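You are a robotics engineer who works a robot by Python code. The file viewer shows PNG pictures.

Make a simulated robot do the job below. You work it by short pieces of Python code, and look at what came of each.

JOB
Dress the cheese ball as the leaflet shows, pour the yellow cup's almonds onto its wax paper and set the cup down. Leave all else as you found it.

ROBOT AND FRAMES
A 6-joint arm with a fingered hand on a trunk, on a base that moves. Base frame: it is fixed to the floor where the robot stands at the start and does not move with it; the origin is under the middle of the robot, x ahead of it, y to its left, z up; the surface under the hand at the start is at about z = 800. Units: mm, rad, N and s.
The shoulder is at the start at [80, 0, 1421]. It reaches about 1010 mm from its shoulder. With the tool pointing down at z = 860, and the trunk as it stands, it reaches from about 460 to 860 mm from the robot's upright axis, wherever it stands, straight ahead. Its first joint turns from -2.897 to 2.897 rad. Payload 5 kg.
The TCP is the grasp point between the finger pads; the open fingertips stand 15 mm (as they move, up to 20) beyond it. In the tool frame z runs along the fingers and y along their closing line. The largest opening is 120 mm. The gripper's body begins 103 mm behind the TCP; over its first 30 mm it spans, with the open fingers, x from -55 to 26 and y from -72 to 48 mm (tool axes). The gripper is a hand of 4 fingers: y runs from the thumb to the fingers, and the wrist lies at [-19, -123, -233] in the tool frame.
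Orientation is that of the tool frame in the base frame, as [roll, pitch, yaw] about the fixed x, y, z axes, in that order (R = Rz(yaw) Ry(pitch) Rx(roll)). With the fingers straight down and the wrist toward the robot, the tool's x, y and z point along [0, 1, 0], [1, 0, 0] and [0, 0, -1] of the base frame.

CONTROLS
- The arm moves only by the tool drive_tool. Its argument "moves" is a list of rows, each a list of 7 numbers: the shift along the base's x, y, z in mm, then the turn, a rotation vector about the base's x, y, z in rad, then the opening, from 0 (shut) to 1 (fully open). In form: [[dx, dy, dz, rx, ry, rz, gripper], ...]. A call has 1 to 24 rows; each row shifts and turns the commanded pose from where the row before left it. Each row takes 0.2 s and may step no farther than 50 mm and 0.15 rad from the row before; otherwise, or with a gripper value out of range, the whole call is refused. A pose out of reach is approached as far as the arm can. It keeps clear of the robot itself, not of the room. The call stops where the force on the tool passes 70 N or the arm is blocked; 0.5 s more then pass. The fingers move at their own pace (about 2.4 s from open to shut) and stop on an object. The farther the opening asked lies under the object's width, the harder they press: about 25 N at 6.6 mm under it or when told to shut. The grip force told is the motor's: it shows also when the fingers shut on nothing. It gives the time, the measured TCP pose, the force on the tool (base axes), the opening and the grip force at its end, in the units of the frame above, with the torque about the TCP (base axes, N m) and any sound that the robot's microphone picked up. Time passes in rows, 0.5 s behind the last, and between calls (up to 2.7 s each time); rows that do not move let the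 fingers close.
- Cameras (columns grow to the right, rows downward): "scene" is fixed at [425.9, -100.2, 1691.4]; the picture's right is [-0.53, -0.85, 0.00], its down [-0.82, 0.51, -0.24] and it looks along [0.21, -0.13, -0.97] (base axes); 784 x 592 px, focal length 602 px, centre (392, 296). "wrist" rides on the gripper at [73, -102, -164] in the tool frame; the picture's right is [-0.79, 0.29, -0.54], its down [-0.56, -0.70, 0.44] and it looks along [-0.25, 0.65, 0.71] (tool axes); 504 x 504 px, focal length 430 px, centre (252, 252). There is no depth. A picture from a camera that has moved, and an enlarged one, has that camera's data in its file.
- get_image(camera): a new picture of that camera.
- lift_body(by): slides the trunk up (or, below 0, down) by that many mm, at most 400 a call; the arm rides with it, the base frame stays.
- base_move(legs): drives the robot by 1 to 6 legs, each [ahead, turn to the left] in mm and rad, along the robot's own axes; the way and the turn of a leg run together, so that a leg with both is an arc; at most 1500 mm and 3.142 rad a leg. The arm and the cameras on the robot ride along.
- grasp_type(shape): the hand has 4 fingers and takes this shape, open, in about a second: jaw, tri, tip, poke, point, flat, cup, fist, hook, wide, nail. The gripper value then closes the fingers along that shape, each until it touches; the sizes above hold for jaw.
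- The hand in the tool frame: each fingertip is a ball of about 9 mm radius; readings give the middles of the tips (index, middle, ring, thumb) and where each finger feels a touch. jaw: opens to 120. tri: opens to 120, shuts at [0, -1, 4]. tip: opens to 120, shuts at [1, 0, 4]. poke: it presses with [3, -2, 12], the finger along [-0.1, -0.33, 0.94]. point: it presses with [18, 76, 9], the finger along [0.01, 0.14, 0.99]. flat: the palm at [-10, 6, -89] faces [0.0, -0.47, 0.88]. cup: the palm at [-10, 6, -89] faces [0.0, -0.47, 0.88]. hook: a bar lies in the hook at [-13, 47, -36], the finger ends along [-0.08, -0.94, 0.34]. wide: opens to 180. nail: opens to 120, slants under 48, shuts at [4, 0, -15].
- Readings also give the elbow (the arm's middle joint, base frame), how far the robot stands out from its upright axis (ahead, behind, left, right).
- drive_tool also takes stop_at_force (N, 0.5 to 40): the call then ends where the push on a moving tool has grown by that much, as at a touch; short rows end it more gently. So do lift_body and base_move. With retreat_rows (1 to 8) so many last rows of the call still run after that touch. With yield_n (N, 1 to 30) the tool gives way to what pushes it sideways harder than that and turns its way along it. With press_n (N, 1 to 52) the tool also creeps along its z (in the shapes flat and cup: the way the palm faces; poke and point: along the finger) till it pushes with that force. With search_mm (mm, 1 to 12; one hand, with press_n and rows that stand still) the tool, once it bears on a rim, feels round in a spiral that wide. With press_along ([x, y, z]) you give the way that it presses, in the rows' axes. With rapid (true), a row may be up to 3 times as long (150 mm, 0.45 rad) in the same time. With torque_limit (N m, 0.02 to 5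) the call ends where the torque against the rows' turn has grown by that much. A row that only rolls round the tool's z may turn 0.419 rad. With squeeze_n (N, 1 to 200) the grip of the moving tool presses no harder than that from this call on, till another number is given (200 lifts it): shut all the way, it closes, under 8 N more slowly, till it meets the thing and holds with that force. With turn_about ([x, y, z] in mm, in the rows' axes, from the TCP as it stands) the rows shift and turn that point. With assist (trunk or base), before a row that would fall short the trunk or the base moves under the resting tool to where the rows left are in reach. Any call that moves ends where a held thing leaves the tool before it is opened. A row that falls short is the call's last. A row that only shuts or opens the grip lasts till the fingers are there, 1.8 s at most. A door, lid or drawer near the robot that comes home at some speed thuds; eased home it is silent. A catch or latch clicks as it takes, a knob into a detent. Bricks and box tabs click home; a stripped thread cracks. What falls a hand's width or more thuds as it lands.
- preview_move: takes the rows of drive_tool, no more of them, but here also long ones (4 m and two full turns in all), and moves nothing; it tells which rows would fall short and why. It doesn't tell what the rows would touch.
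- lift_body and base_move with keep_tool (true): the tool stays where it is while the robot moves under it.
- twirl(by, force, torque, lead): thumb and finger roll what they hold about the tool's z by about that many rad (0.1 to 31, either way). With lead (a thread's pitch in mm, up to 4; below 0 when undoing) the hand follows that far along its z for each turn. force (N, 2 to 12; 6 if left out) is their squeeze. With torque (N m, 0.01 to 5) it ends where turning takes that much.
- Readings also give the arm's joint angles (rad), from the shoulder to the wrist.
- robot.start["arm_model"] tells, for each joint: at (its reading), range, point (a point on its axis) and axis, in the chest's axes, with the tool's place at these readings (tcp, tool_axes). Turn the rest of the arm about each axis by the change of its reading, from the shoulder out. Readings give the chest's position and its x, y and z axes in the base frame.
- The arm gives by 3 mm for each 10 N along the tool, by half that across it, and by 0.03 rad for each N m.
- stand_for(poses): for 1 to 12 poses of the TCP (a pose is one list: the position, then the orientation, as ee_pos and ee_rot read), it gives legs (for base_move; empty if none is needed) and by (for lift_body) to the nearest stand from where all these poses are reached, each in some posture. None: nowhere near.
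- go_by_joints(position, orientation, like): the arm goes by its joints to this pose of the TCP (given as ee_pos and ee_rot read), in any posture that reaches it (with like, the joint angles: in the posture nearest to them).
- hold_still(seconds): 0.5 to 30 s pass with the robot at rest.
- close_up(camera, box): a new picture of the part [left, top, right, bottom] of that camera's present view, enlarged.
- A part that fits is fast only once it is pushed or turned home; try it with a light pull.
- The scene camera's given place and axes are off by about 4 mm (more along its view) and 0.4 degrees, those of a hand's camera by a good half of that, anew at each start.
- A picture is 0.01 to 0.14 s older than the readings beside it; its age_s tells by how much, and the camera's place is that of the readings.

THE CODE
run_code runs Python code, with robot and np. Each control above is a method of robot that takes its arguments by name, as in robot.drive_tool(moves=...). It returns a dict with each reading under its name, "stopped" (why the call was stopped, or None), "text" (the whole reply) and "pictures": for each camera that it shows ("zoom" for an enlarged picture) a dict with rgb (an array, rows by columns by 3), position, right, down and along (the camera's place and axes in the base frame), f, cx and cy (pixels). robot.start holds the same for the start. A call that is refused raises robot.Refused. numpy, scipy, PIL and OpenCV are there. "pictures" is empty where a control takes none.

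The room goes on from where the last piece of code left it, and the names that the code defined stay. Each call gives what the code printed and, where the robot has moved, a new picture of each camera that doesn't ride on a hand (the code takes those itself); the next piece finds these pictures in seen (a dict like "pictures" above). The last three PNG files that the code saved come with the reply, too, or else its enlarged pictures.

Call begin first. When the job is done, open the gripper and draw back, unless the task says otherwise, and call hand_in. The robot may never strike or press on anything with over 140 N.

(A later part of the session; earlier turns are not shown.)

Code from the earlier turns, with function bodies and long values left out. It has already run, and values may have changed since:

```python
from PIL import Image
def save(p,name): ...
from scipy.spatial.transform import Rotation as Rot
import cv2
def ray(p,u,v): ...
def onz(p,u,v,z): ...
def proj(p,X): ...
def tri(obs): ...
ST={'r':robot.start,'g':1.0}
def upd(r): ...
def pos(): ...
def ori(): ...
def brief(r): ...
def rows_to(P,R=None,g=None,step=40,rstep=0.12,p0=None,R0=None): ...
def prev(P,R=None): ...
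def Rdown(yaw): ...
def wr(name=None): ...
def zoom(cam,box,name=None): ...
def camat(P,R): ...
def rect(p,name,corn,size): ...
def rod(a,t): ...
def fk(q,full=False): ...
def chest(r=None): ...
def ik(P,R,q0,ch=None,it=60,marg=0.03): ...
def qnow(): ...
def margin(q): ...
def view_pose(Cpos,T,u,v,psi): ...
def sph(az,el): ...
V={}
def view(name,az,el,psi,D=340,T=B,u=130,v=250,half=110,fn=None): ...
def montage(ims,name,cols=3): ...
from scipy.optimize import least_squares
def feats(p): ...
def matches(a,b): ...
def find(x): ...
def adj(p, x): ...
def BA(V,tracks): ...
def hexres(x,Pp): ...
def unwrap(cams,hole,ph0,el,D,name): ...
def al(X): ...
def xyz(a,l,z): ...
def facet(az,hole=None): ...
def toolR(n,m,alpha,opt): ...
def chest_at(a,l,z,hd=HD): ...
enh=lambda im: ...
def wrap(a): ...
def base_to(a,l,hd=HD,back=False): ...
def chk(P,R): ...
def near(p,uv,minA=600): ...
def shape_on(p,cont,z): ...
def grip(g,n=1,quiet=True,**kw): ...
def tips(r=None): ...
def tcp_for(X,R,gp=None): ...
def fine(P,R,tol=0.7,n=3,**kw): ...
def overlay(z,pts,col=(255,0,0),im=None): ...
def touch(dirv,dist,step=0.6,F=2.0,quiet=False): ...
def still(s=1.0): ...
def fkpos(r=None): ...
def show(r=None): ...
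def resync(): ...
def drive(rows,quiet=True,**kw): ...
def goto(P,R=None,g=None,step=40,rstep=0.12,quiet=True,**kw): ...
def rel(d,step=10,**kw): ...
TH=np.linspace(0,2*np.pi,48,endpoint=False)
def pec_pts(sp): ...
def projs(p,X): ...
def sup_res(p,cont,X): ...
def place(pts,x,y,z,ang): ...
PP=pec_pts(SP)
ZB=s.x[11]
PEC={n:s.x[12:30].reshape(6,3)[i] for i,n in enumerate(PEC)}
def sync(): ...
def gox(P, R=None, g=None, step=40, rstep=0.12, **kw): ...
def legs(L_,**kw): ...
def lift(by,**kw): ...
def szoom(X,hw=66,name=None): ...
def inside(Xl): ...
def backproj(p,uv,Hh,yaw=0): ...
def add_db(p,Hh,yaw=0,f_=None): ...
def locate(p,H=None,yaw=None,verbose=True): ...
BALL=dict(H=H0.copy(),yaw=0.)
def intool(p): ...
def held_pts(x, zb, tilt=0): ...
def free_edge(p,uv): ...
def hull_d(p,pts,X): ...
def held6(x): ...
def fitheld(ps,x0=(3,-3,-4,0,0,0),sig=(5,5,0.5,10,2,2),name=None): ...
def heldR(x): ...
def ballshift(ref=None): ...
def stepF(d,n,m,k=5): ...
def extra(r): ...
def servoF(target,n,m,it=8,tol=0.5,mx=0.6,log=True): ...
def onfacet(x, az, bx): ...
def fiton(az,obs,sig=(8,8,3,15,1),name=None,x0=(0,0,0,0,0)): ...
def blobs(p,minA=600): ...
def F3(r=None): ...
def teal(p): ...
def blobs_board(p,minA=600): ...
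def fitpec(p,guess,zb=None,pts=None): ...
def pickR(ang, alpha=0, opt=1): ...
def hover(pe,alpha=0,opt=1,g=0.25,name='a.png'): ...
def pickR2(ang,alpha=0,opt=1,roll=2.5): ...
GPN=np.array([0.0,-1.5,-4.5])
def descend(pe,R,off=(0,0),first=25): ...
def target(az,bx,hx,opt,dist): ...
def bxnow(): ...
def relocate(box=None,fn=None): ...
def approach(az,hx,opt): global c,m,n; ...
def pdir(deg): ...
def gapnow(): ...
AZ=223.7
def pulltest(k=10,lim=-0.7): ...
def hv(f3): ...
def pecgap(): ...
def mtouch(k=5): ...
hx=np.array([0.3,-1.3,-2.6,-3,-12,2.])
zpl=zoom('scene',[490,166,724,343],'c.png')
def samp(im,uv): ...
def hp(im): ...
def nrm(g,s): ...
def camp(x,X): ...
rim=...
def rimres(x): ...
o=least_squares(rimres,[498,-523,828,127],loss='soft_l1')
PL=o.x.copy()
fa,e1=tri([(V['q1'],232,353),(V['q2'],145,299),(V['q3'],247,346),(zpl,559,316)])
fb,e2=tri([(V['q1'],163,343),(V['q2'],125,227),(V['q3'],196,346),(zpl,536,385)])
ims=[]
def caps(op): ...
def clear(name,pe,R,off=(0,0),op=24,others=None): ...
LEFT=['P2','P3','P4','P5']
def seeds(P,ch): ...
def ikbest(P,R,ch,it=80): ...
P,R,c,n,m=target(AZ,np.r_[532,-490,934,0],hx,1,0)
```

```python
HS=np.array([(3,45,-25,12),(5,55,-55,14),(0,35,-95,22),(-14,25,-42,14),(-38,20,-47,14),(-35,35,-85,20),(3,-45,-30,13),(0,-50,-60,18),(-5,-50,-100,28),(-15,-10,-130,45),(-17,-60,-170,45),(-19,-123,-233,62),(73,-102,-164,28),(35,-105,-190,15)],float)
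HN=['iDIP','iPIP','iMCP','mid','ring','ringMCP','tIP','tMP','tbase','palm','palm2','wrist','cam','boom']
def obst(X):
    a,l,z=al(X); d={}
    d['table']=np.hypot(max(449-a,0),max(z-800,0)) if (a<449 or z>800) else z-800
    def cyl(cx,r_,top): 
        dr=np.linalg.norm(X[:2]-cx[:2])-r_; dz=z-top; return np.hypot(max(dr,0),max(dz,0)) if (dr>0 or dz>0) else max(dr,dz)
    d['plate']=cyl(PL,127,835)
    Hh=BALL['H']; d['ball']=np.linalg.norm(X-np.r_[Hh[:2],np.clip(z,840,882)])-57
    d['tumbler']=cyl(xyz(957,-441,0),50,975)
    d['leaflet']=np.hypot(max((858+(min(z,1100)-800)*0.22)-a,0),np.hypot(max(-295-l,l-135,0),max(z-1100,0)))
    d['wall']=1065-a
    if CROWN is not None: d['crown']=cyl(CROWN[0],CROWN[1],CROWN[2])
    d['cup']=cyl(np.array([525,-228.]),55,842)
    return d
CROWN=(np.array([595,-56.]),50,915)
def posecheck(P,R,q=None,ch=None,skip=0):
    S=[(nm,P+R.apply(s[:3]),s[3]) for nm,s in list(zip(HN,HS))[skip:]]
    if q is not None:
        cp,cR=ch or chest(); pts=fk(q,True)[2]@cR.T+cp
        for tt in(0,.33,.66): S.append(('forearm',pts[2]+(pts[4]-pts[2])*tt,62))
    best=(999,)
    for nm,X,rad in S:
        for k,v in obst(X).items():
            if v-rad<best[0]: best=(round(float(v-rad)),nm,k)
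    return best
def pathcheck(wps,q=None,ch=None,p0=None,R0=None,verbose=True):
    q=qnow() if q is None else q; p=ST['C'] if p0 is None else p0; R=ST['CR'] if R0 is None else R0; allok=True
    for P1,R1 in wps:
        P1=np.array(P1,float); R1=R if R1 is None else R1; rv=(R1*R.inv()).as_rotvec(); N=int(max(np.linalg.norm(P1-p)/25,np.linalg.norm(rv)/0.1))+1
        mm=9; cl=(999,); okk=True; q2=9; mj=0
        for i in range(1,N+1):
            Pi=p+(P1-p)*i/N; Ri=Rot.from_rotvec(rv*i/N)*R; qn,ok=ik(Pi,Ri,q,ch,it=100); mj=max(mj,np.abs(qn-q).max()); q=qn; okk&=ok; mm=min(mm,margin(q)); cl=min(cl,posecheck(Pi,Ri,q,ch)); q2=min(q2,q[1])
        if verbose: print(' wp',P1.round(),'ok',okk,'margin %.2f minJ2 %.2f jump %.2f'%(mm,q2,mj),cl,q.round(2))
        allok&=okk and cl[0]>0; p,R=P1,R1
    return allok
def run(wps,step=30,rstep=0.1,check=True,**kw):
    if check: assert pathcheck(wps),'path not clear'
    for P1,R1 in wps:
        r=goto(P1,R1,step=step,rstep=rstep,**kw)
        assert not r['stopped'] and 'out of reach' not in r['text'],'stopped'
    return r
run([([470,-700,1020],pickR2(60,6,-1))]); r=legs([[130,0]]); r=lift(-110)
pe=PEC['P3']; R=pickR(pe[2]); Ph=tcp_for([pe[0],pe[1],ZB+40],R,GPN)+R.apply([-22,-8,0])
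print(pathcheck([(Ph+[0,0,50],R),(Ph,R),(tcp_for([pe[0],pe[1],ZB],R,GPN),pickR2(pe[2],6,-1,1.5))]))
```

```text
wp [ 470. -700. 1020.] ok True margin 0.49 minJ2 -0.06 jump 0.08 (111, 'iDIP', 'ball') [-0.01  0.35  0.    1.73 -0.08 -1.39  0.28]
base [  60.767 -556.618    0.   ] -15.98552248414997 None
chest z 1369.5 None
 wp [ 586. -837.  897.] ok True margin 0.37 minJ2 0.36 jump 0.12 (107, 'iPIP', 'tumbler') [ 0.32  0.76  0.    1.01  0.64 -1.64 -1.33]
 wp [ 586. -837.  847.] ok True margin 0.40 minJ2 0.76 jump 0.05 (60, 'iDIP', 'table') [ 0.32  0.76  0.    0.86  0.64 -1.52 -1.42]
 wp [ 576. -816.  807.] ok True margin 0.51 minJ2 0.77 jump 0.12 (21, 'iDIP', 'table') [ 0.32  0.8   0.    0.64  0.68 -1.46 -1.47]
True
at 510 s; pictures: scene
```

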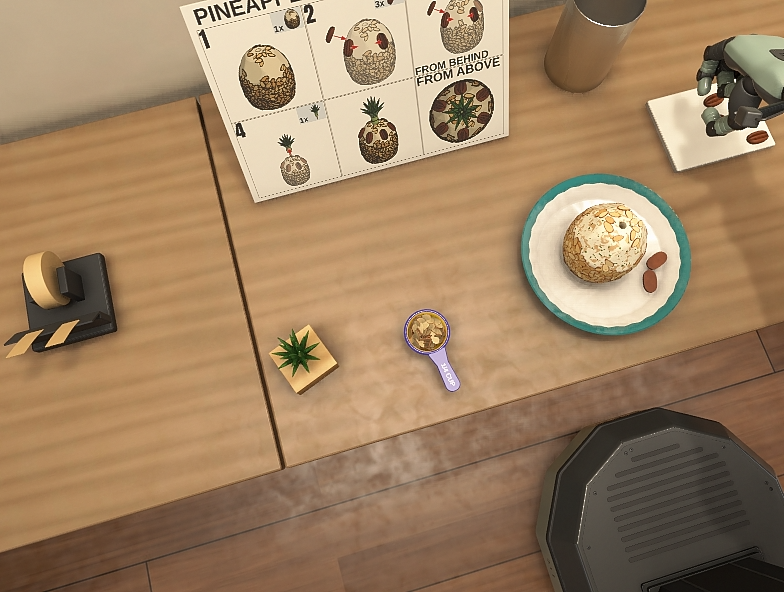

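```python
def closeon(h=2.2,sq=14):
    r=drive([[0,0,h,0,0,0,ST['g']],[0,0,0,0,0,0,ST['g']]])
    r=drive([[0,0,0,0,0,0,0.0]]*6,squeeze_n=7); r=still(0.5); show()
    r=drive([[0,0,0,0,0,0,0.0]]*4,squeeze_n=sq); r=still(0.5); show()
    z1=zoom('wrist',[170,250,330,410])
    r=drive([[0,0,2.5,0,0,0,0.0]]*4); r=still(1); show()
    z2=zoom('wrist',[170,250,330,410]); return z1,z2
pe=hover(PEC['P3'],g=0.205); Rt=pickR2(pe[2],6,-1,roll=1.5); descend(pe,Rt)
z0=zoom('wrist',[170,250,330,410]); z1,z2=closeon(); montage([z0['rgb'],z1['rgb'],z2['rgb']],'b.png')
print(fitheld([z2],x0=(0,-1.5,-2.6,0,-6,1.5),sig=(5,5,0.1,10,2,1),name='c.png'))
```

```text
pecan [ 574.376 -814.814  136.901] 0.1258761828774066
clock:520.8 | ee_pos:[576.9, -814.3, 805.5] | ee_rot:[3.117, -0.102, 2.391] | ft_force:[-0.8, 0.2, 1.1] | moment:[-0.04, 0.02, -0.01] | opening:24.8 | grip_force:0.1 | joint angles:[0.312, 0.798, 0.0, 0.651, 0.681, -1.456, -1.457] | elbow:[244.4, -753.8, 1109.8] | STOP: stopped in row 14: the force on the tool changed by as much as was asked; the commanded pose now lies on the row's line, as far along as the tool got
    touch: [-, -, -, [-1.8, -14.7, -6.9]] / joints allow a turn about the tool's z of: [2.793, 0.0] / stopped in row 14: the force on the tool changed by as much as was asked; the commanded pose now lies on the row's line, as far along as the tool got
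[577.0, -814.2, 805.7] F [0.13, -0.61, 1.59] op 24.8 gf 0.0 (array([  3.2,  21.8, -15.2]), array([  3.6, -22.7, -16.2])) touch [None, None, None, [-1.9, -15.6, -6.2]] None
tool point z 810.1385640813854
[576.1, -814.9, 807.0] F [0.45, 0.3, -0.06] op 11.9 gf 7.0 (array([  4.8,  13.4, -13.5]), array([  3.1, -19.6, -16.6])) touch [[-0.6, 7.3, -7.0], None, None, [-2.3, -11.7, -7.6]] None
[576.1, -814.9, 807.1] F [0.27, 0.1, 0.88] op 11.0 gf 13.7 (array([  4.7,  12.9, -14.7]), array([  3.3, -19.5, -16.1])) touch [[-1.4, 6.9, -7.5], None, None, [-1.6, -12.0, -7.2]] None
[574.9, -814.7, 819.1] F [0.21, -0.07, -0.03] op 10.9 gf 14.2 (array([  4.7,  12.9, -14.7]), array([  3.3, -19.5, -16.1])) touch [[-1.4, 6.7, -7.7], None, None, [-2.0, -12.7, -6.6]] None
(array([ 0.53 ,  0.559, -2.606, -3.791, -9.093,  1.561]), np.float64(0.08))
at 529 s; pictures: scene, a.png, b.png, c.png
```

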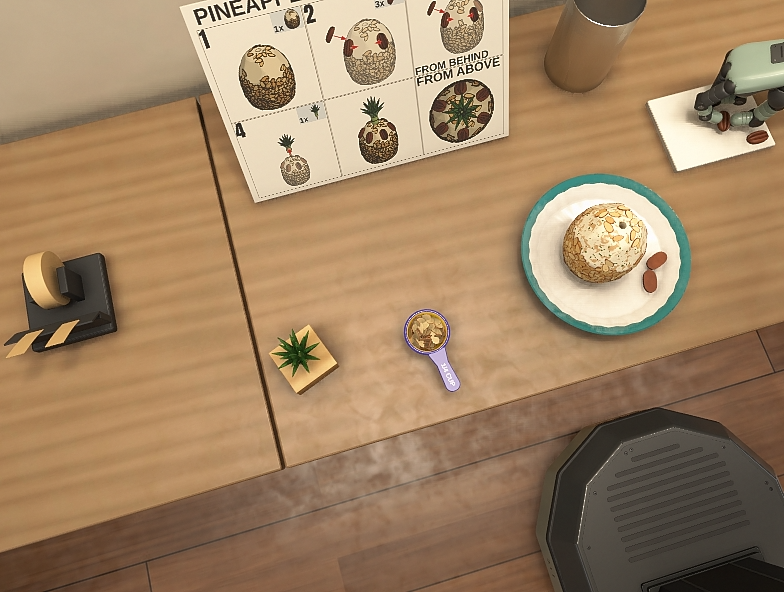

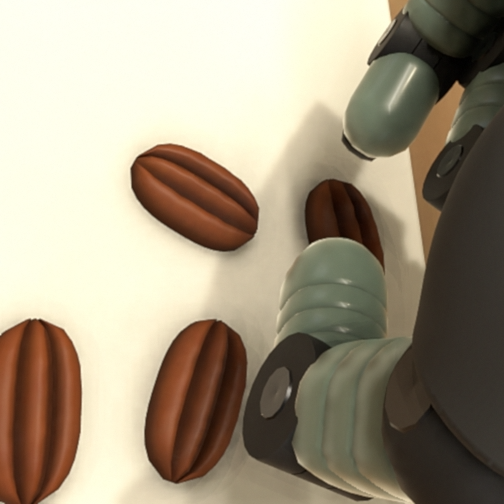

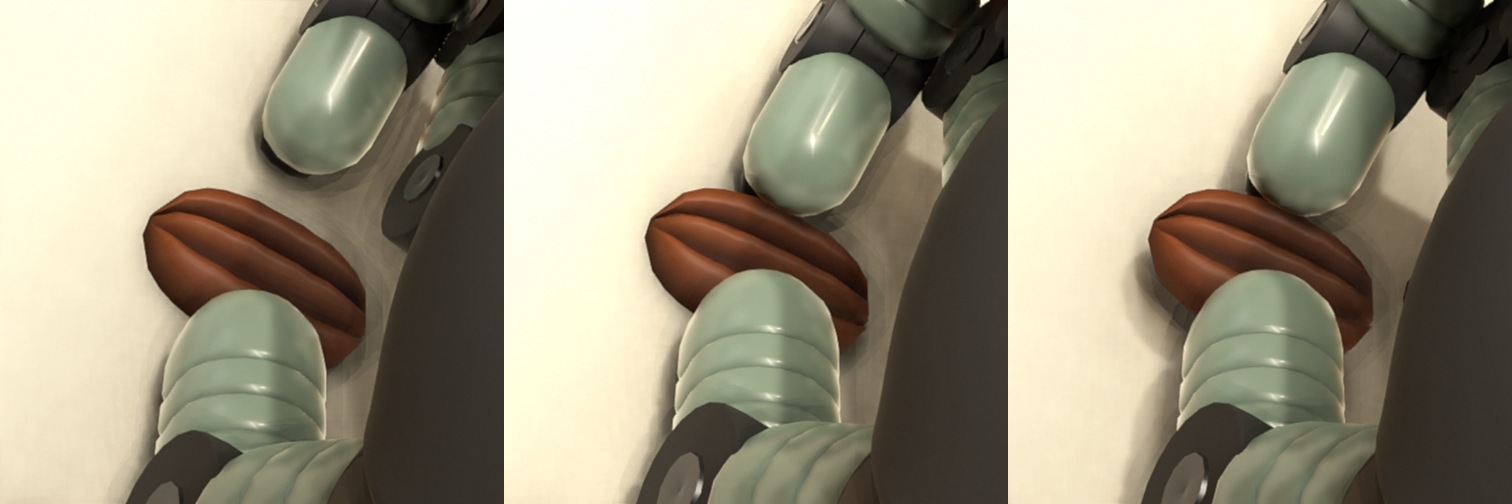

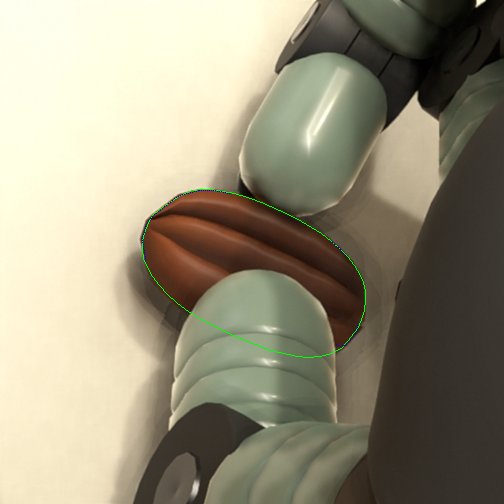

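```python
def regrip(h,dx=0,sq=14):
    r=touch([0,0,-1],16,step=0.5,F=1.8,quiet=True); r=drive([[0,0,0,0,0,0,0.17]]*3); show()
    r=rel(ST['CR'].apply([dx,0,0])*[1,1,0]+[0,0,h+2],step=2); r=rel([0,0,-2],step=1)
    return closeon(0,sq)
z1,z2=regrip(2.2,1.0); montage([z1['rgb'],z2['rgb']],'b.png',2)
print(fitheld([z2],x0=(0,-1.5,-2.6,0,-6,1.5),sig=(5,5,0.1,10,2,1),name='c.png'))
```

```text
clock:533.6 | ee_pos:[576.2, -814.4, 808.1] | ee_rot:[3.117, -0.103, 2.391] | ft_force:[0.4, -1.0, 0.1] | moment:[-0.02, 0.01, -0.03] | opening:10.0 | grip_force:14.4 | joint angles:[0.312, 0.794, 0.0, 0.663, 0.681, -1.463, -1.452] | elbow:[244.0, -753.4, 1109.8] | STOP: stopped in row 22: the force on the tool changed by as much as was asked; the commanded pose now lies on the row's line, as far along as the tool got
    touch: [[-1.1, 7.0, -7.0], -, -, [-2.0, -12.5, -6.5]] / joints allow a turn about the tool's z of: [2.967, 0.0] / stopped in row 22: the force on the tool changed by as much as was asked; the commanded pose now lies on the row's line, as far along as the tool got
[576.2, -814.3, 807.9] F [0.01, -0.03, 0.01] op 20.2 gf 0.0 (array([  3.9,  20.2, -13.9]), array([  3. , -20.3, -15.5])) touch None None
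[575.0, -813.6, 810.3] F [0.05, -0.22, 0.13] op 10.0 gf 7.0 (array([  5.1,  13.1, -13.5]), array([  2.9, -19.4, -15.7])) touch [[0.0, 7.4, -5.9], None, None, [-2.3, -11.7, -5.7]] None
[575.0, -813.6, 810.4] F [-0.06, -0.24, 0.04] op 9.1 gf 13.5 (array([  5.9,  12.9, -14.1]), array([  3.1, -18. , -15.7])) touch [[-0.2, 6.1, -6.3], None, None, [-1.2, -12.1, -6.2]] None
[577.0, -813.7, 820.2] F [0.09, 0.05, -0.14] op 9.1 gf 14.1 (array([  5.9,  12.9, -14.1]), array([  3.1, -18. , -15.7])) touch [[0.4, 7.5, -6.3], None, None, [-1.1, -12.0, -6.0]] None
(array([ 0.262, -2.243, -2.594, -7.822, -4.067,  1.785]), np.float64(0.07))
at 543 s; pictures: scene, b.png, c.png
```

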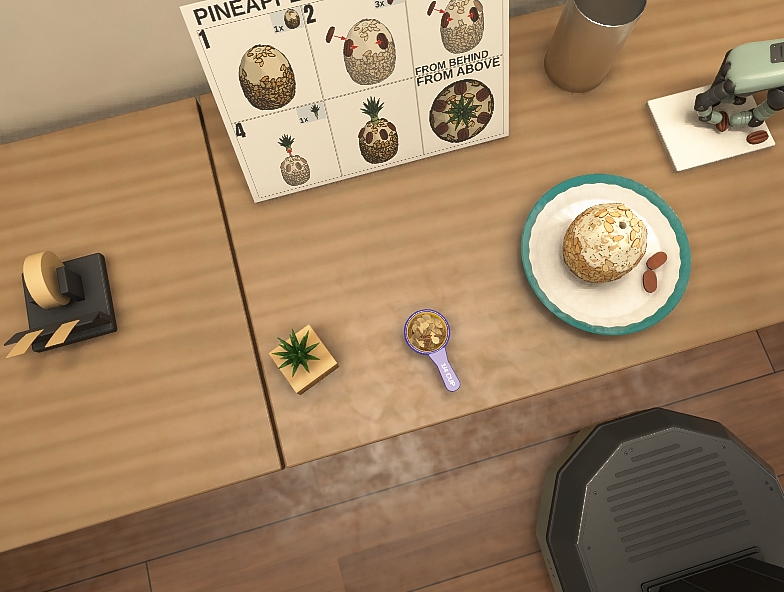

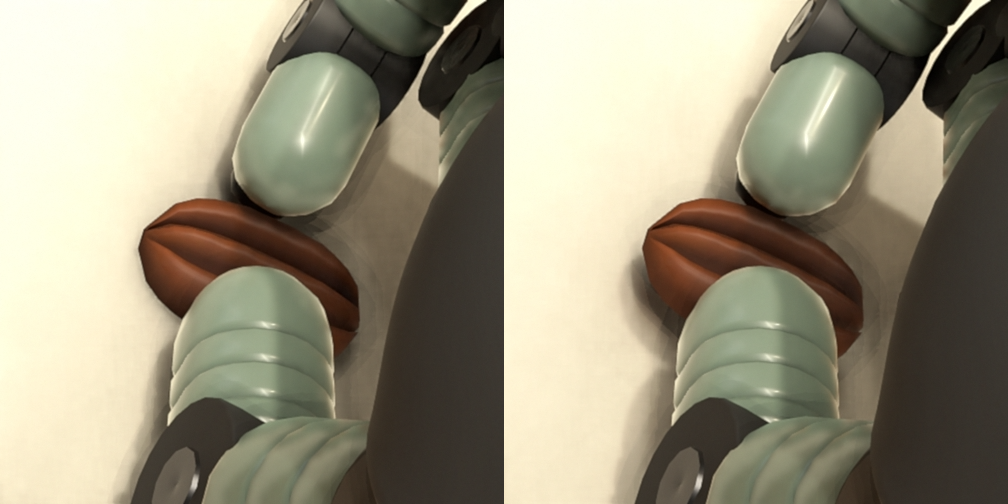

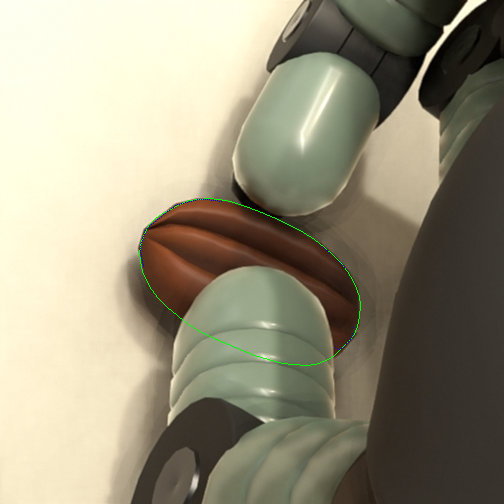

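```python
hx=np.array([1.2,-1.4,-2.2,-5,-6,1.5])
run([(ST['C']+[0,0,120],None),([500,-720,970],pickR2(70,6,-1))]); r=legs([[-130,0]]); r=lift(30)
P,R,c,n,m=target(AZ,bxnow(),hx,1,35)
run([(P+[0,-40,50],R),(P,R)],step=20,rstep=0.08); r=still(0.5)
z,x=approach(AZ,hx,1)
zs_=szoom(c); xs,_=locate(zs_); print(fiton(AZ,[(z,x),(zs_,xs)],name='a.png')); zs2=szoom(c,hw=40,name='b.png')
```

```text
wp [ 576. -813.  940.] ok True margin 0.23 minJ2 0.76 jump 0.10 (58, 'iDIP', 'table') [ 0.31  0.78  0.    1.09  0.69 -1.78 -1.2 ]
 wp [ 500. -720.  970.] ok True margin 0.24 minJ2 0.24 jump 0.13 (138, 'iPIP', 'tumbler') [ 0.07  0.24  0.    2.1   0.08 -1.65  0.07]
base [ -68.331 -560.508    0.   ] -15.98552248414997 None
chest z 1399.1 None
 wp [ 458. -603.  971.] ok True margin 0.40 minJ2 0.00 jump 0.10 (90, 'tIP', 'ball') [ 0.01  0.    0.    1.87  0.41 -0.73  0.94]
 wp [ 458. -563.  921.] ok True margin 0.73 minJ2 -0.03 jump 0.06 (46, 'iDIP', 'ball') [-0.09 -0.03  0.    1.76  0.32 -0.56  1.01]
locate [ 508.463 -517.083  933.861   -1.449] inliers 1352 of 2344 med 0.18
locate [ 507.245 -516.985  933.797   -1.672] inliers 1057 of 2156 med 0.18
clock:560.5 | ee_pos:[479.4, -543.7, 905.5] | ee_rot:[-2.992, -1.144, 0.535] | ft_force:[-0.1, 0.6, 0.8] | moment:[-0.01, 0.01, 0.03] | opening:8.5 | grip_force:13.9 | joint angles:[-0.15, 0.012, 0.0, 1.665, 0.251, -0.496, 1.087] | elbow:[-106.7, -541.2, 991.5] | STOP: stopped in row 7: the force on the tool changed by as much as was asked; the commanded pose now lies on the row's line, as far along as the tool got
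    touch: [[-1.2, 7.1, -5.9], -, -, [-2.5, -12.3, -6.4]] / joints allow a turn about the tool's z of: [2.618, -0.175] / stopped in row 7: the force on the tool changed by as much as was asked; the commanded pose now lies on the row's line, as far along as the tool got
[ 0.72 -0.2   0.22]
locate [ 507.814 -516.275  933.959   -1.676] inliers 880 of 1908 med 0.18
off n,m,t 1.944629972830778 0.632269467705658 0.08141326144691284
locate [ 506.453 -508.472  942.412   -1.485] inliers 1380 of 5449 med 0.18
(array([-0.4, -2.2,  0.5, -0.9, -0.9]), np.float64(0.16))
at 561 s; pictures: scene, a.png, b.png
```

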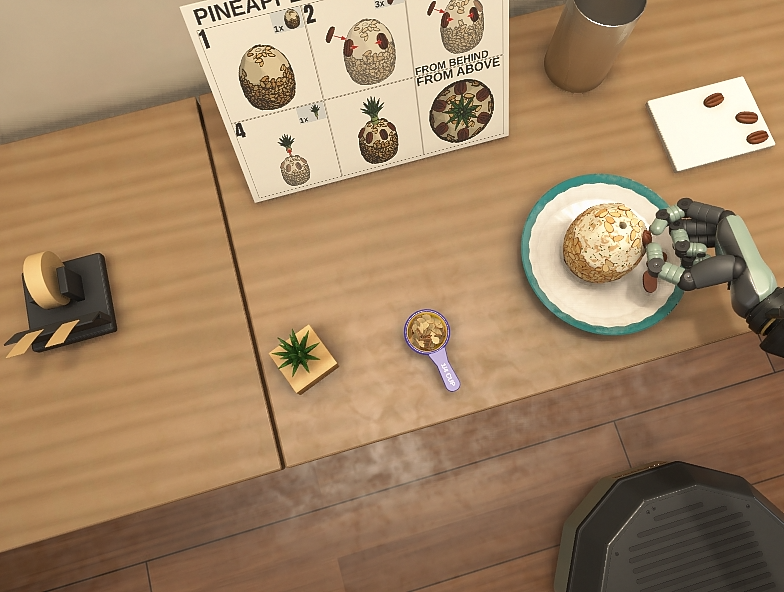

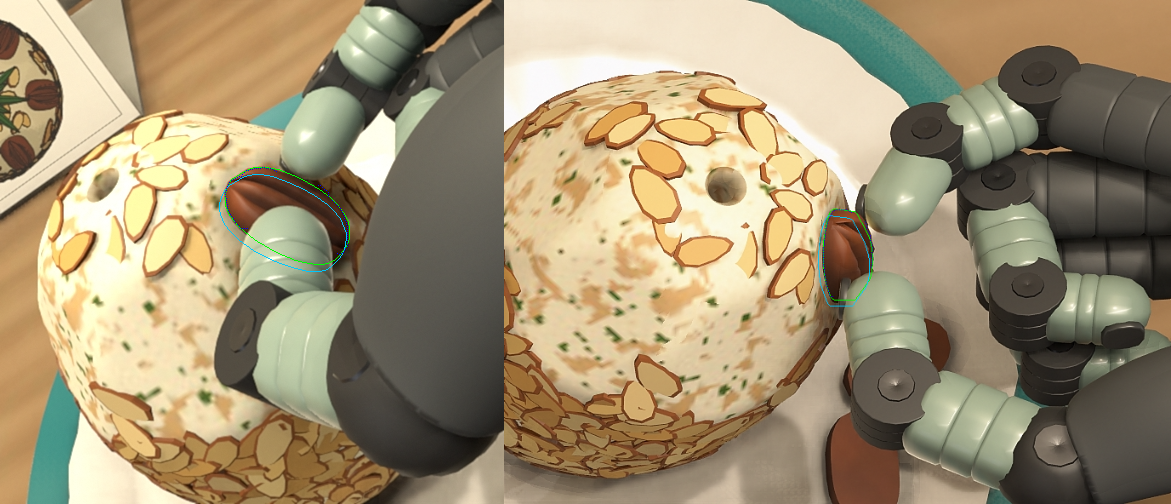

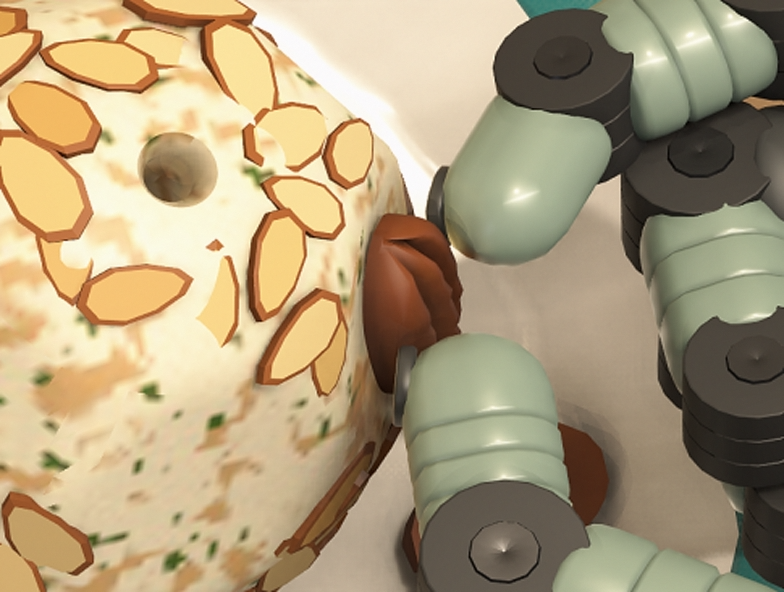

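```python
hx=np.array([0.8,0.6,-0.8,-5,-6,1.5])
r=rel(n*3,step=1.5); r=still(0.5)
z,x=relocate(); P,R,c,n,m=target(AZ,x,hx,1,2.5); r=gox(P,R,step=1.5); r=touch(-n,6,step=0.4,F=1.8,quiet=True)
z,x=relocate(); zs_=szoom(c); xs,_=locate(zs_); print(fiton(AZ,[(z,x),(zs_,xs)],name='a.png'))
hd=-sph(AZ+x[3],0)
for i in range(7):
    r=drive([list(hd*1.0)+[0,0,0,0]]*6,stop_at_force=6 if i==0 else 3.5); r2=still(0.5); f3=F3()
    z,x=relocate(); print(i,f3,hv(f3),'ball off',np.linalg.norm(x[:2]-PL[:2]).round(1))
    if r['stopped']: break
zs_=szoom(facet(AZ,x[:3])[0]); xs,_=locate(zs_,H=x[:3]); print(fiton(AZ,[(z,x),(zs_,xs)],name='b.png'))
```

```text
locate [ 508.173 -515.658  933.348   -1.786] inliers 1040 of 2049 med 0.19
clock:565.4 | ee_pos:[477.1, -542.4, 904.3] | ee_rot:[-2.989, -1.142, 0.525] | ft_force:[-0.1, 0.0, -0.7] | moment:[0.03, -0.03, 0.01] | opening:7.5 | grip_force:14.0 | joint angles:[-0.159, 0.007, 0.0, 1.672, 0.218, -0.494, 1.124] | elbow:[-106.4, -543.8, 995.0] | STOP: stopped in row 6: the force on the tool changed by as much as was asked; the commanded pose now lies on the row's line, as far along as the tool got
    touch: [[0.0, 7.0, -4.8], -, -, [-2.6, -11.7, -5.5]] / joints allow a turn about the tool's z of: [2.443, -0.175] / stopped in row 6: the force on the tool changed by as much as was asked; the commanded pose now lies on the row's line, as far along as the tool got
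locate [ 506.874 -516.98   933.915   -1.847] inliers 881 of 1888 med 0.2
locate [ 506.309 -508.534  942.465   -1.594] inliers 1427 of 5587 med 0.18
(array([-1.1, -0.3,  0.2,  2.4, -1.7]), np.float64(0.21))
locate [ 509.365 -514.407  934.23    -3.142] inliers 861 of 1894 med 0.19
0 [ 3.88 -0.14 -0.  ] h 3.4 v 1.8 ball off 12.5
locate [ 514.685 -510.493  934.653   -3.969] inliers 846 of 1925 med 0.19
1 [ 2.86 -0.76 -0.24] h 2.9 v 0.8 ball off 19.1
locate [ 518.435 -505.41   933.227   -3.873] inliers 860 of 1951 med 0.21
2 [ 1.96 -2.05 -0.05] h 2.7 v -0.8 ball off 25.0
clock:572.6 | ee_pos:[491.8, -529.1, 905.1] | ee_rot:[-2.99, -1.144, 0.525] | ft_force:[-0.4, -0.7, 1.0] | moment:[-0.02, -0.03, 0.03] | opening:8.2 | grip_force:13.6 | joint angles:[-0.195, 0.035, 0.0, 1.644, 0.145, -0.485, 1.203] | elbow:[-91.6, -544.7, 994.1] | STOP: stopped in row 4: the force on the tool changed by as much as was asked; the commanded pose now lies on the row's line, as far along as the tool got
    touch: [[-1.3, 6.6, -4.9], -, -, [-0.3, -12.0, -6.1]] / joints allow a turn about the tool's z of: [2.443, -0.175] / stopped in row 4: the force on the tool changed by as much as was asked; the commanded pose now lies on the row's line, as far along as the tool got
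locate [ 521.118 -504.837  934.166   -4.363] inliers 764 of 1849 med 0.19
3 [1.21 0.33 0.29] h 0.9 v 0.9 ball off 27.5
locate [ 518.944 -496.992  942.109   -3.967] inliers 1432 of 5611 med 0.17
(array([ 2. ,  0.6,  0.5, -8.4, -0.1]), np.float64(0.17))
at 573 s; pictures: scene, a.png, b.png
```

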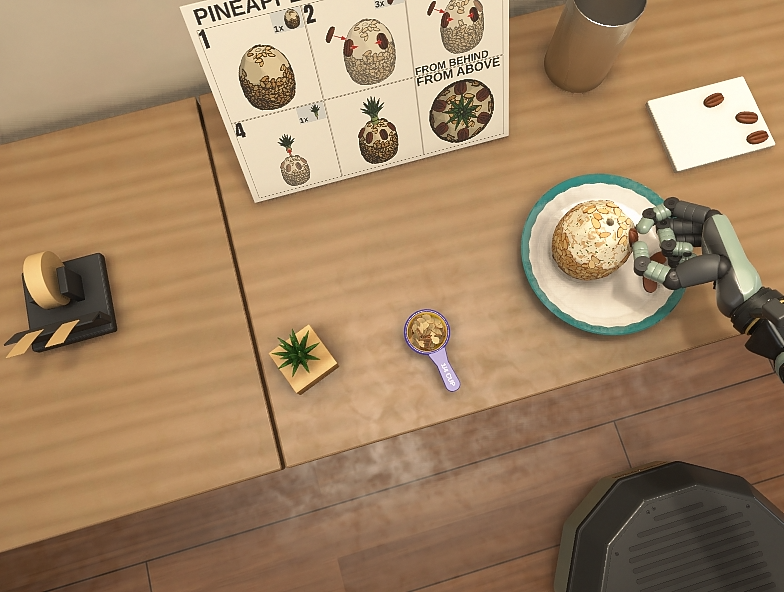

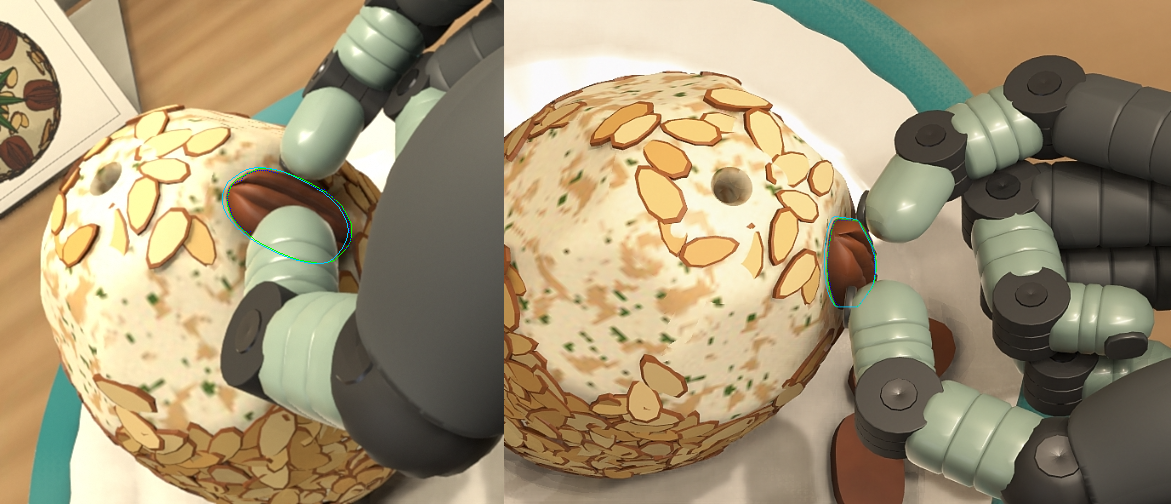

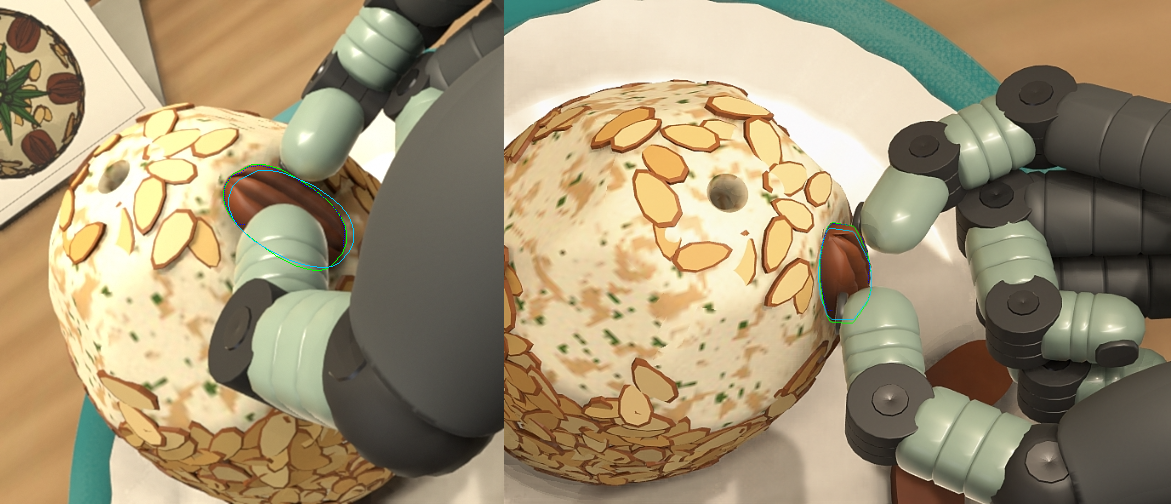

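```python
def pushwall(az,k=8,lim=4.5):
    global c,n,m
    for i in range(k):
        hd=-sph(az+BALL['yaw'],0); Fm=np.array(ST['r'].get('mean force',[0,0,1])); dz=np.clip((Fm[2]-1.2)/6,-.5,.5)
        r=drive([list(hd*1.0+[0,0,dz/4])+[0,0,0,0]]*4+[[0,0,0,0,0,0,0]]*3); f3=F3()
        z,x=relocate(); c,n,m=facet(az+x[3],x[:3]); print(i,f3,hv(f3),'ball off',np.linalg.norm(x[:2]-PL[:2]).round(1),r['opening'])
        if .866*f3[0]-.5*f3[1]>lim or r['stopped']: break
    return z,x
z,x=pushwall(AZ)
zs_=szoom(c); xs,_=locate(zs_,H=x[:3]); print(fiton(AZ,[(z,x),(zs_,xs)],name='b.png'))
```

```text
locate [ 521.841 -503.145  934.14    -3.352] inliers 770 of 1866 med 0.2
0 [ 2.74 -0.71 -0.39] h 2.7 v 0.8 ball off 29.1 8.2
locate [ 524.08  -501.281  933.643   -2.059] inliers 836 of 1901 med 0.2
1 [ 4.31  0.52 -0.76] h 3.5 v 2.6 ball off 32.0 8.2
locate [ 528.234 -498.24   934.05    -1.651] inliers 855 of 2001 med 0.21
2 [ 3.89  0.38 -1.14] h 3.2 v 2.3 ball off 37.2 8.2
locate [ 528.426 -494.552  933.349   -0.673] inliers 899 of 1988 med 0.21
3 [ 4.26  0.28 -0.86] h 3.5 v 2.4 ball off 39.6 8.4
locate [ 532.346 -491.449  933.071    0.388] inliers 962 of 2058 med 0.21
4 [ 3.06 -0.11 -0.77] h 2.7 v 1.4 ball off 44.6 8.1
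locate [ 532.989 -488.876  933.635   -0.653] inliers 896 of 2053 med 0.2
5 [ 5.08  1.32 -0.89] h 3.7 v 3.7 ball off 46.8 8.8
locate [ 538.06  -486.538  933.288   -2.325] inliers 792 of 1920 med 0.2
6 [ 3.68 -0.23  1.17] h 3.3 v 1.6 ball off 52.1 9.5
locate [ 539.934 -483.769  934.764   -2.903] inliers 825 of 1923 med 0.21
7 [ 6.45 -0.41  0.23] h 5.8 v 2.9 ball off 55.4 9.5
locate [ 539.122 -477.311  942.353   -2.489] inliers 1467 of 5703 med 0.18
(array([ 2.3,  1.5,  0.8,  0.3, -0. ]), np.float64(0.19))
at 586 s; pictures: scene, b.png
```

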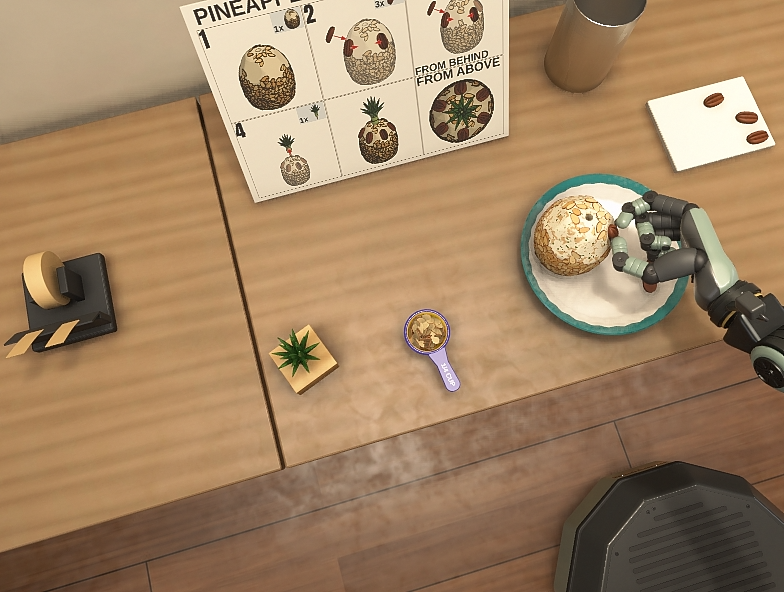

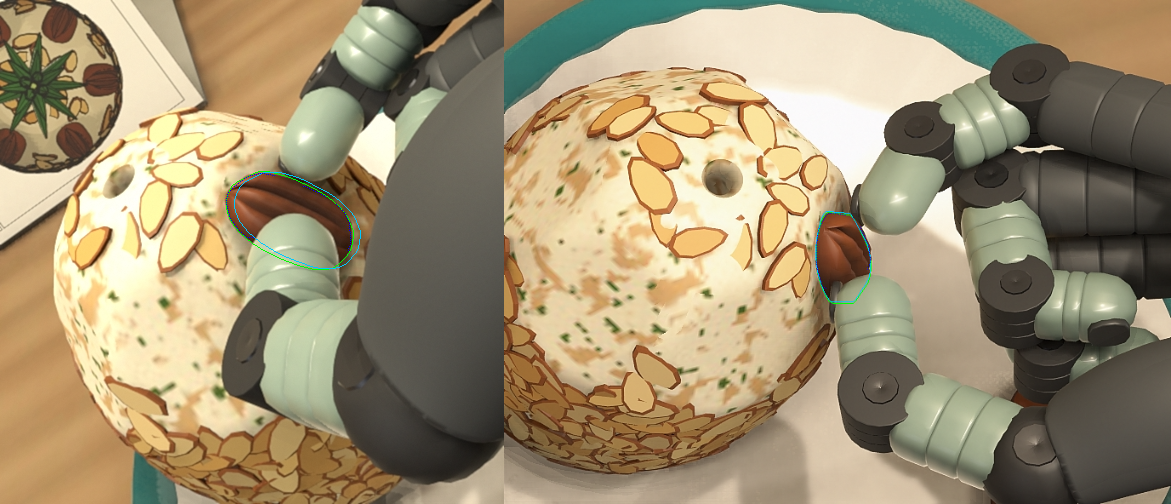

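```python
def pecgap(): return szoom(c,hw=36)['rgb']
def platepos():
    z=zoom('scene',[490,166,724,343]); m_=teal(z); pts=np.vstack(cv2.findContours(m_,cv2.RETR_EXTERNAL,cv2.CHAIN_APPROX_NONE)[0])[:,0,:]
    h=cv2.convexHull(pts)[:,0,:]+.5; Q=np.array([onz(z,u,v,832)[:2] for u,v in h]); o=least_squares(lambda x:np.linalg.norm(Q-x[:2],axis=1)-126.8,[498,-522],loss='cauchy',f_scale=0.5); return o.x.round(1)
def sceneball(): 
    z=szoom(BALL['H']-[0,0,35]); return locate(z,H=BALL['H']+[-1,6,8],verbose=False)[0].round(1)
def press(stages,deg=15,rows=10):
    for Fp in stages:
        r=drive([[0,0,0,0,0,0,0]]*rows,press_n=Fp,press_along=pdir(deg)); f3=F3()
        print(Fp,f3,hv(f3),r['opening'],r['touch'],extra(r),'ball',sceneball(),'plate',platepos())
        if r['stopped']: break
def pulltest(k=8,lim=-0.7):
    r=drive([[0,0,0,0,0,0,0]]*8,press_n=3,press_along=pdir(15))
    f3=servoF((0.8,0,0),n,m,it=7,mx=0.7,log=False,tol=0.7); print('unloaded',f3.round(2))
    for i in range(k):
        f3,r=stepF(n*0.3-m*np.clip(-f3[1]/6,-.2,.2),n,m); print(i,f3.round(2),r['opening'],r['stopped'],extra(r))
        if f3[0]<lim: return True
    return False
r=drive([[0,0,0,0,0,0,0]]*3,squeeze_n=18)
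press([8,10.5]); r=still(2); print(F3()); ims=[pecgap()]
z,x=relocate(); zs_=szoom(c); xs,_=locate(zs_,H=x[:3]); print(fiton(AZ,[(z,x),(zs_,xs)],name='a.png'))
print(pulltest()); ims.append(pecgap()); montage(ims,'b.png',2)
```

```text
8 [ 7.69 -0.11  0.39] h 6.7 v 3.7 9.3 [[-1.5, 5.5, -7.1], None, None, [-3.4, -12.6, -6.0]] [] ball [ 539.8 -477.1  942.2   -2.5] plate [ 498.5 -521.5]
10.5 [9.33 0.49 0.35] h 7.8 v 5.1 9.7 [[-1.4, 5.9, -6.2], None, None, [0.6, -12.3, -6.8]] [] ball [ 541.7 -475.7  942.6   -2.4] plate [ 500.5 -521. ]
[8.55 0.48 0.42]
locate [ 541.223 -483.835  935.665   -2.774] inliers 806 of 1864 med 0.25
locate [ 541.615 -475.424  943.372   -2.213] inliers 1431 of 5702 med 0.24
(array([ 2.3,  1.6,  0.8,  0.9, -0. ]), np.float64(0.18))
unloaded [ 0.85 -0.39  0.08]
0 [ 1.36 -0.1   0.14] 7.8 None []
1 [1.02 0.06 0.27] 7.8 None []
2 [ 0.96 -0.1   0.34] 7.8 None []
3 [ 0.73 -0.03 -0.04] 7.8 None []
4 [ 0.46 -0.03  0.18] 7.9 None []
5 [ 0.84 -0.12  0.27] 7.7 None []
6 [ 0.93  0.18 -0.22] 7.8 None []
7 [ 1.44 -0.39  0.2 ] 7.8 None []
False
at 609 s; pictures: scene, a.png, b.png
```

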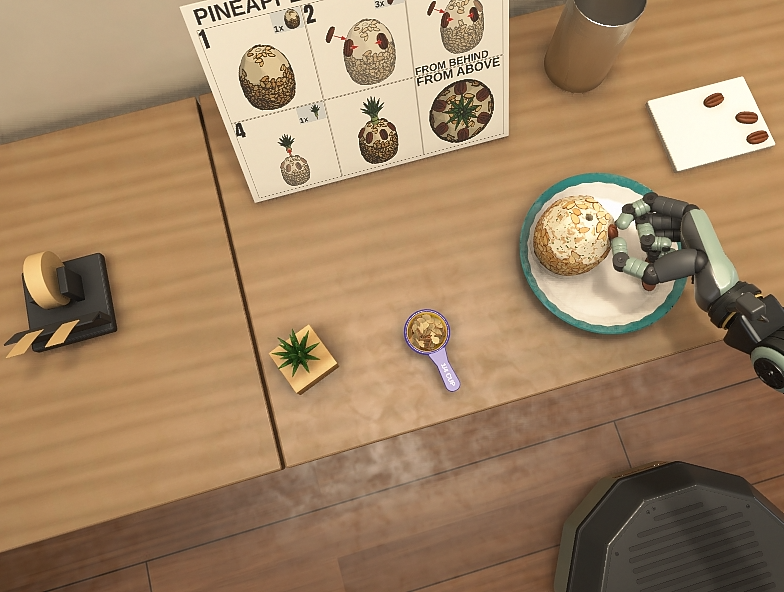

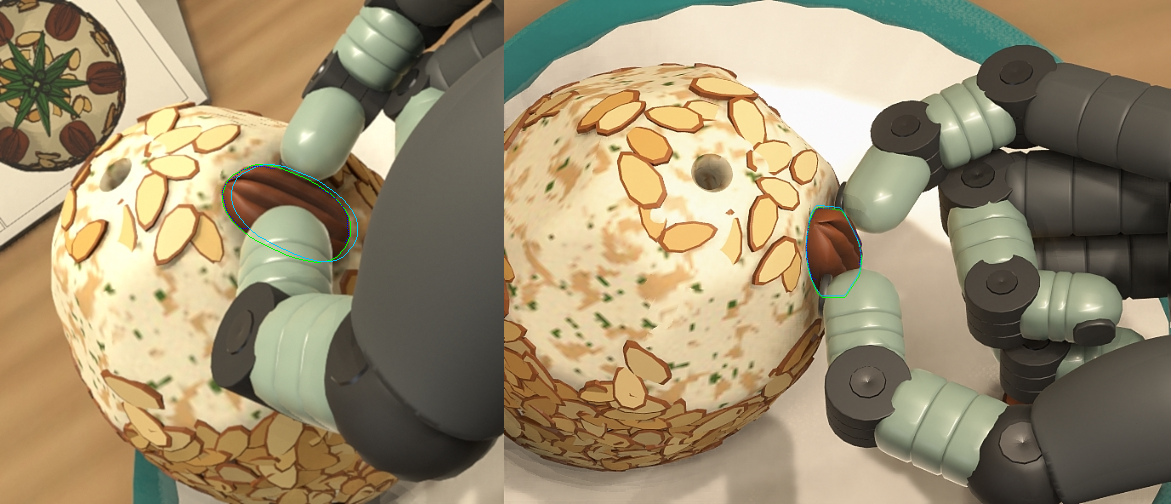

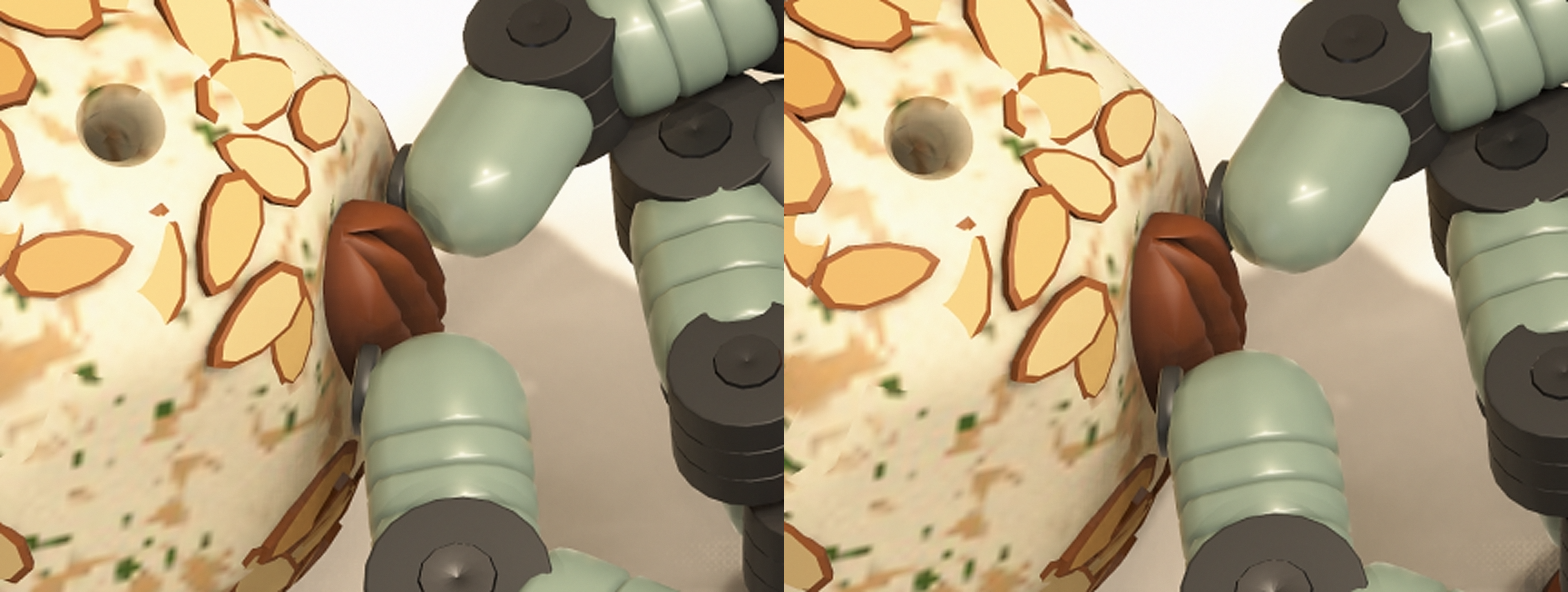

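```python
f3=F3()
for i in range(14):
    f3,r=stepF(n*0.4-m*np.clip(-f3[1]/6,-.2,.2),n,m); print(i,f3.round(2),r['opening'],r['stopped'],extra(r),sceneball())
    if f3[0]<-0.7: break
    if i>3 and abs(f3[0])<0.3 and abs(lastf)<0.3 and abs(lastf2)<0.3: break
    lastf2=lastf if i else 9; lastf=f3[0]
z,x=relocate(); c,n,m=facet(AZ+x[3],x[:3]); zs_=szoom(c); xs,_=locate(zs_,H=x[:3]); print(fiton(AZ,[(z,x),(zs_,xs)],name='a.png')); Image.fromarray(pecgap()).save('b.png')
```

```text
0 [ 0.36 -0.33 -0.25] 7.3 None [] [ 539.  -477.5  942.    -3.3]
1 [1.69 0.26 0.16] 6.8 None [] [ 538.9 -477.5  942.1   -3.1]
2 [2.38 0.02 0.07] 6.4 None [] [ 538.6 -477.7  942.1   -3. ]
3 [ 1.67  0.12 -0.21] 8.0 None [] [ 538.7 -477.5  942.3   -3. ]
4 [-0.13  0.02  0.34] 8.3 None [] [ 538.7 -477.5  942.3   -3. ]
5 [ 0.1  -0.19 -0.23] 7.3 None [] [ 538.6 -477.5  942.3   -3. ]
6 [-0.03 -0.19 -0.05] 7.3 None [] [ 538.7 -477.5  942.3   -3. ]
locate [ 539.014 -485.317  933.016   -3.249] inliers 918 of 2060 med 0.19
locate [ 538.669 -477.596  942.121   -3.003] inliers 1454 of 5684 med 0.17
(array([ 3.1, -0. ,  2.1, -6.4,  0. ]), np.float64(0.14))
at 619 s; pictures: scene, a.png, b.png
```

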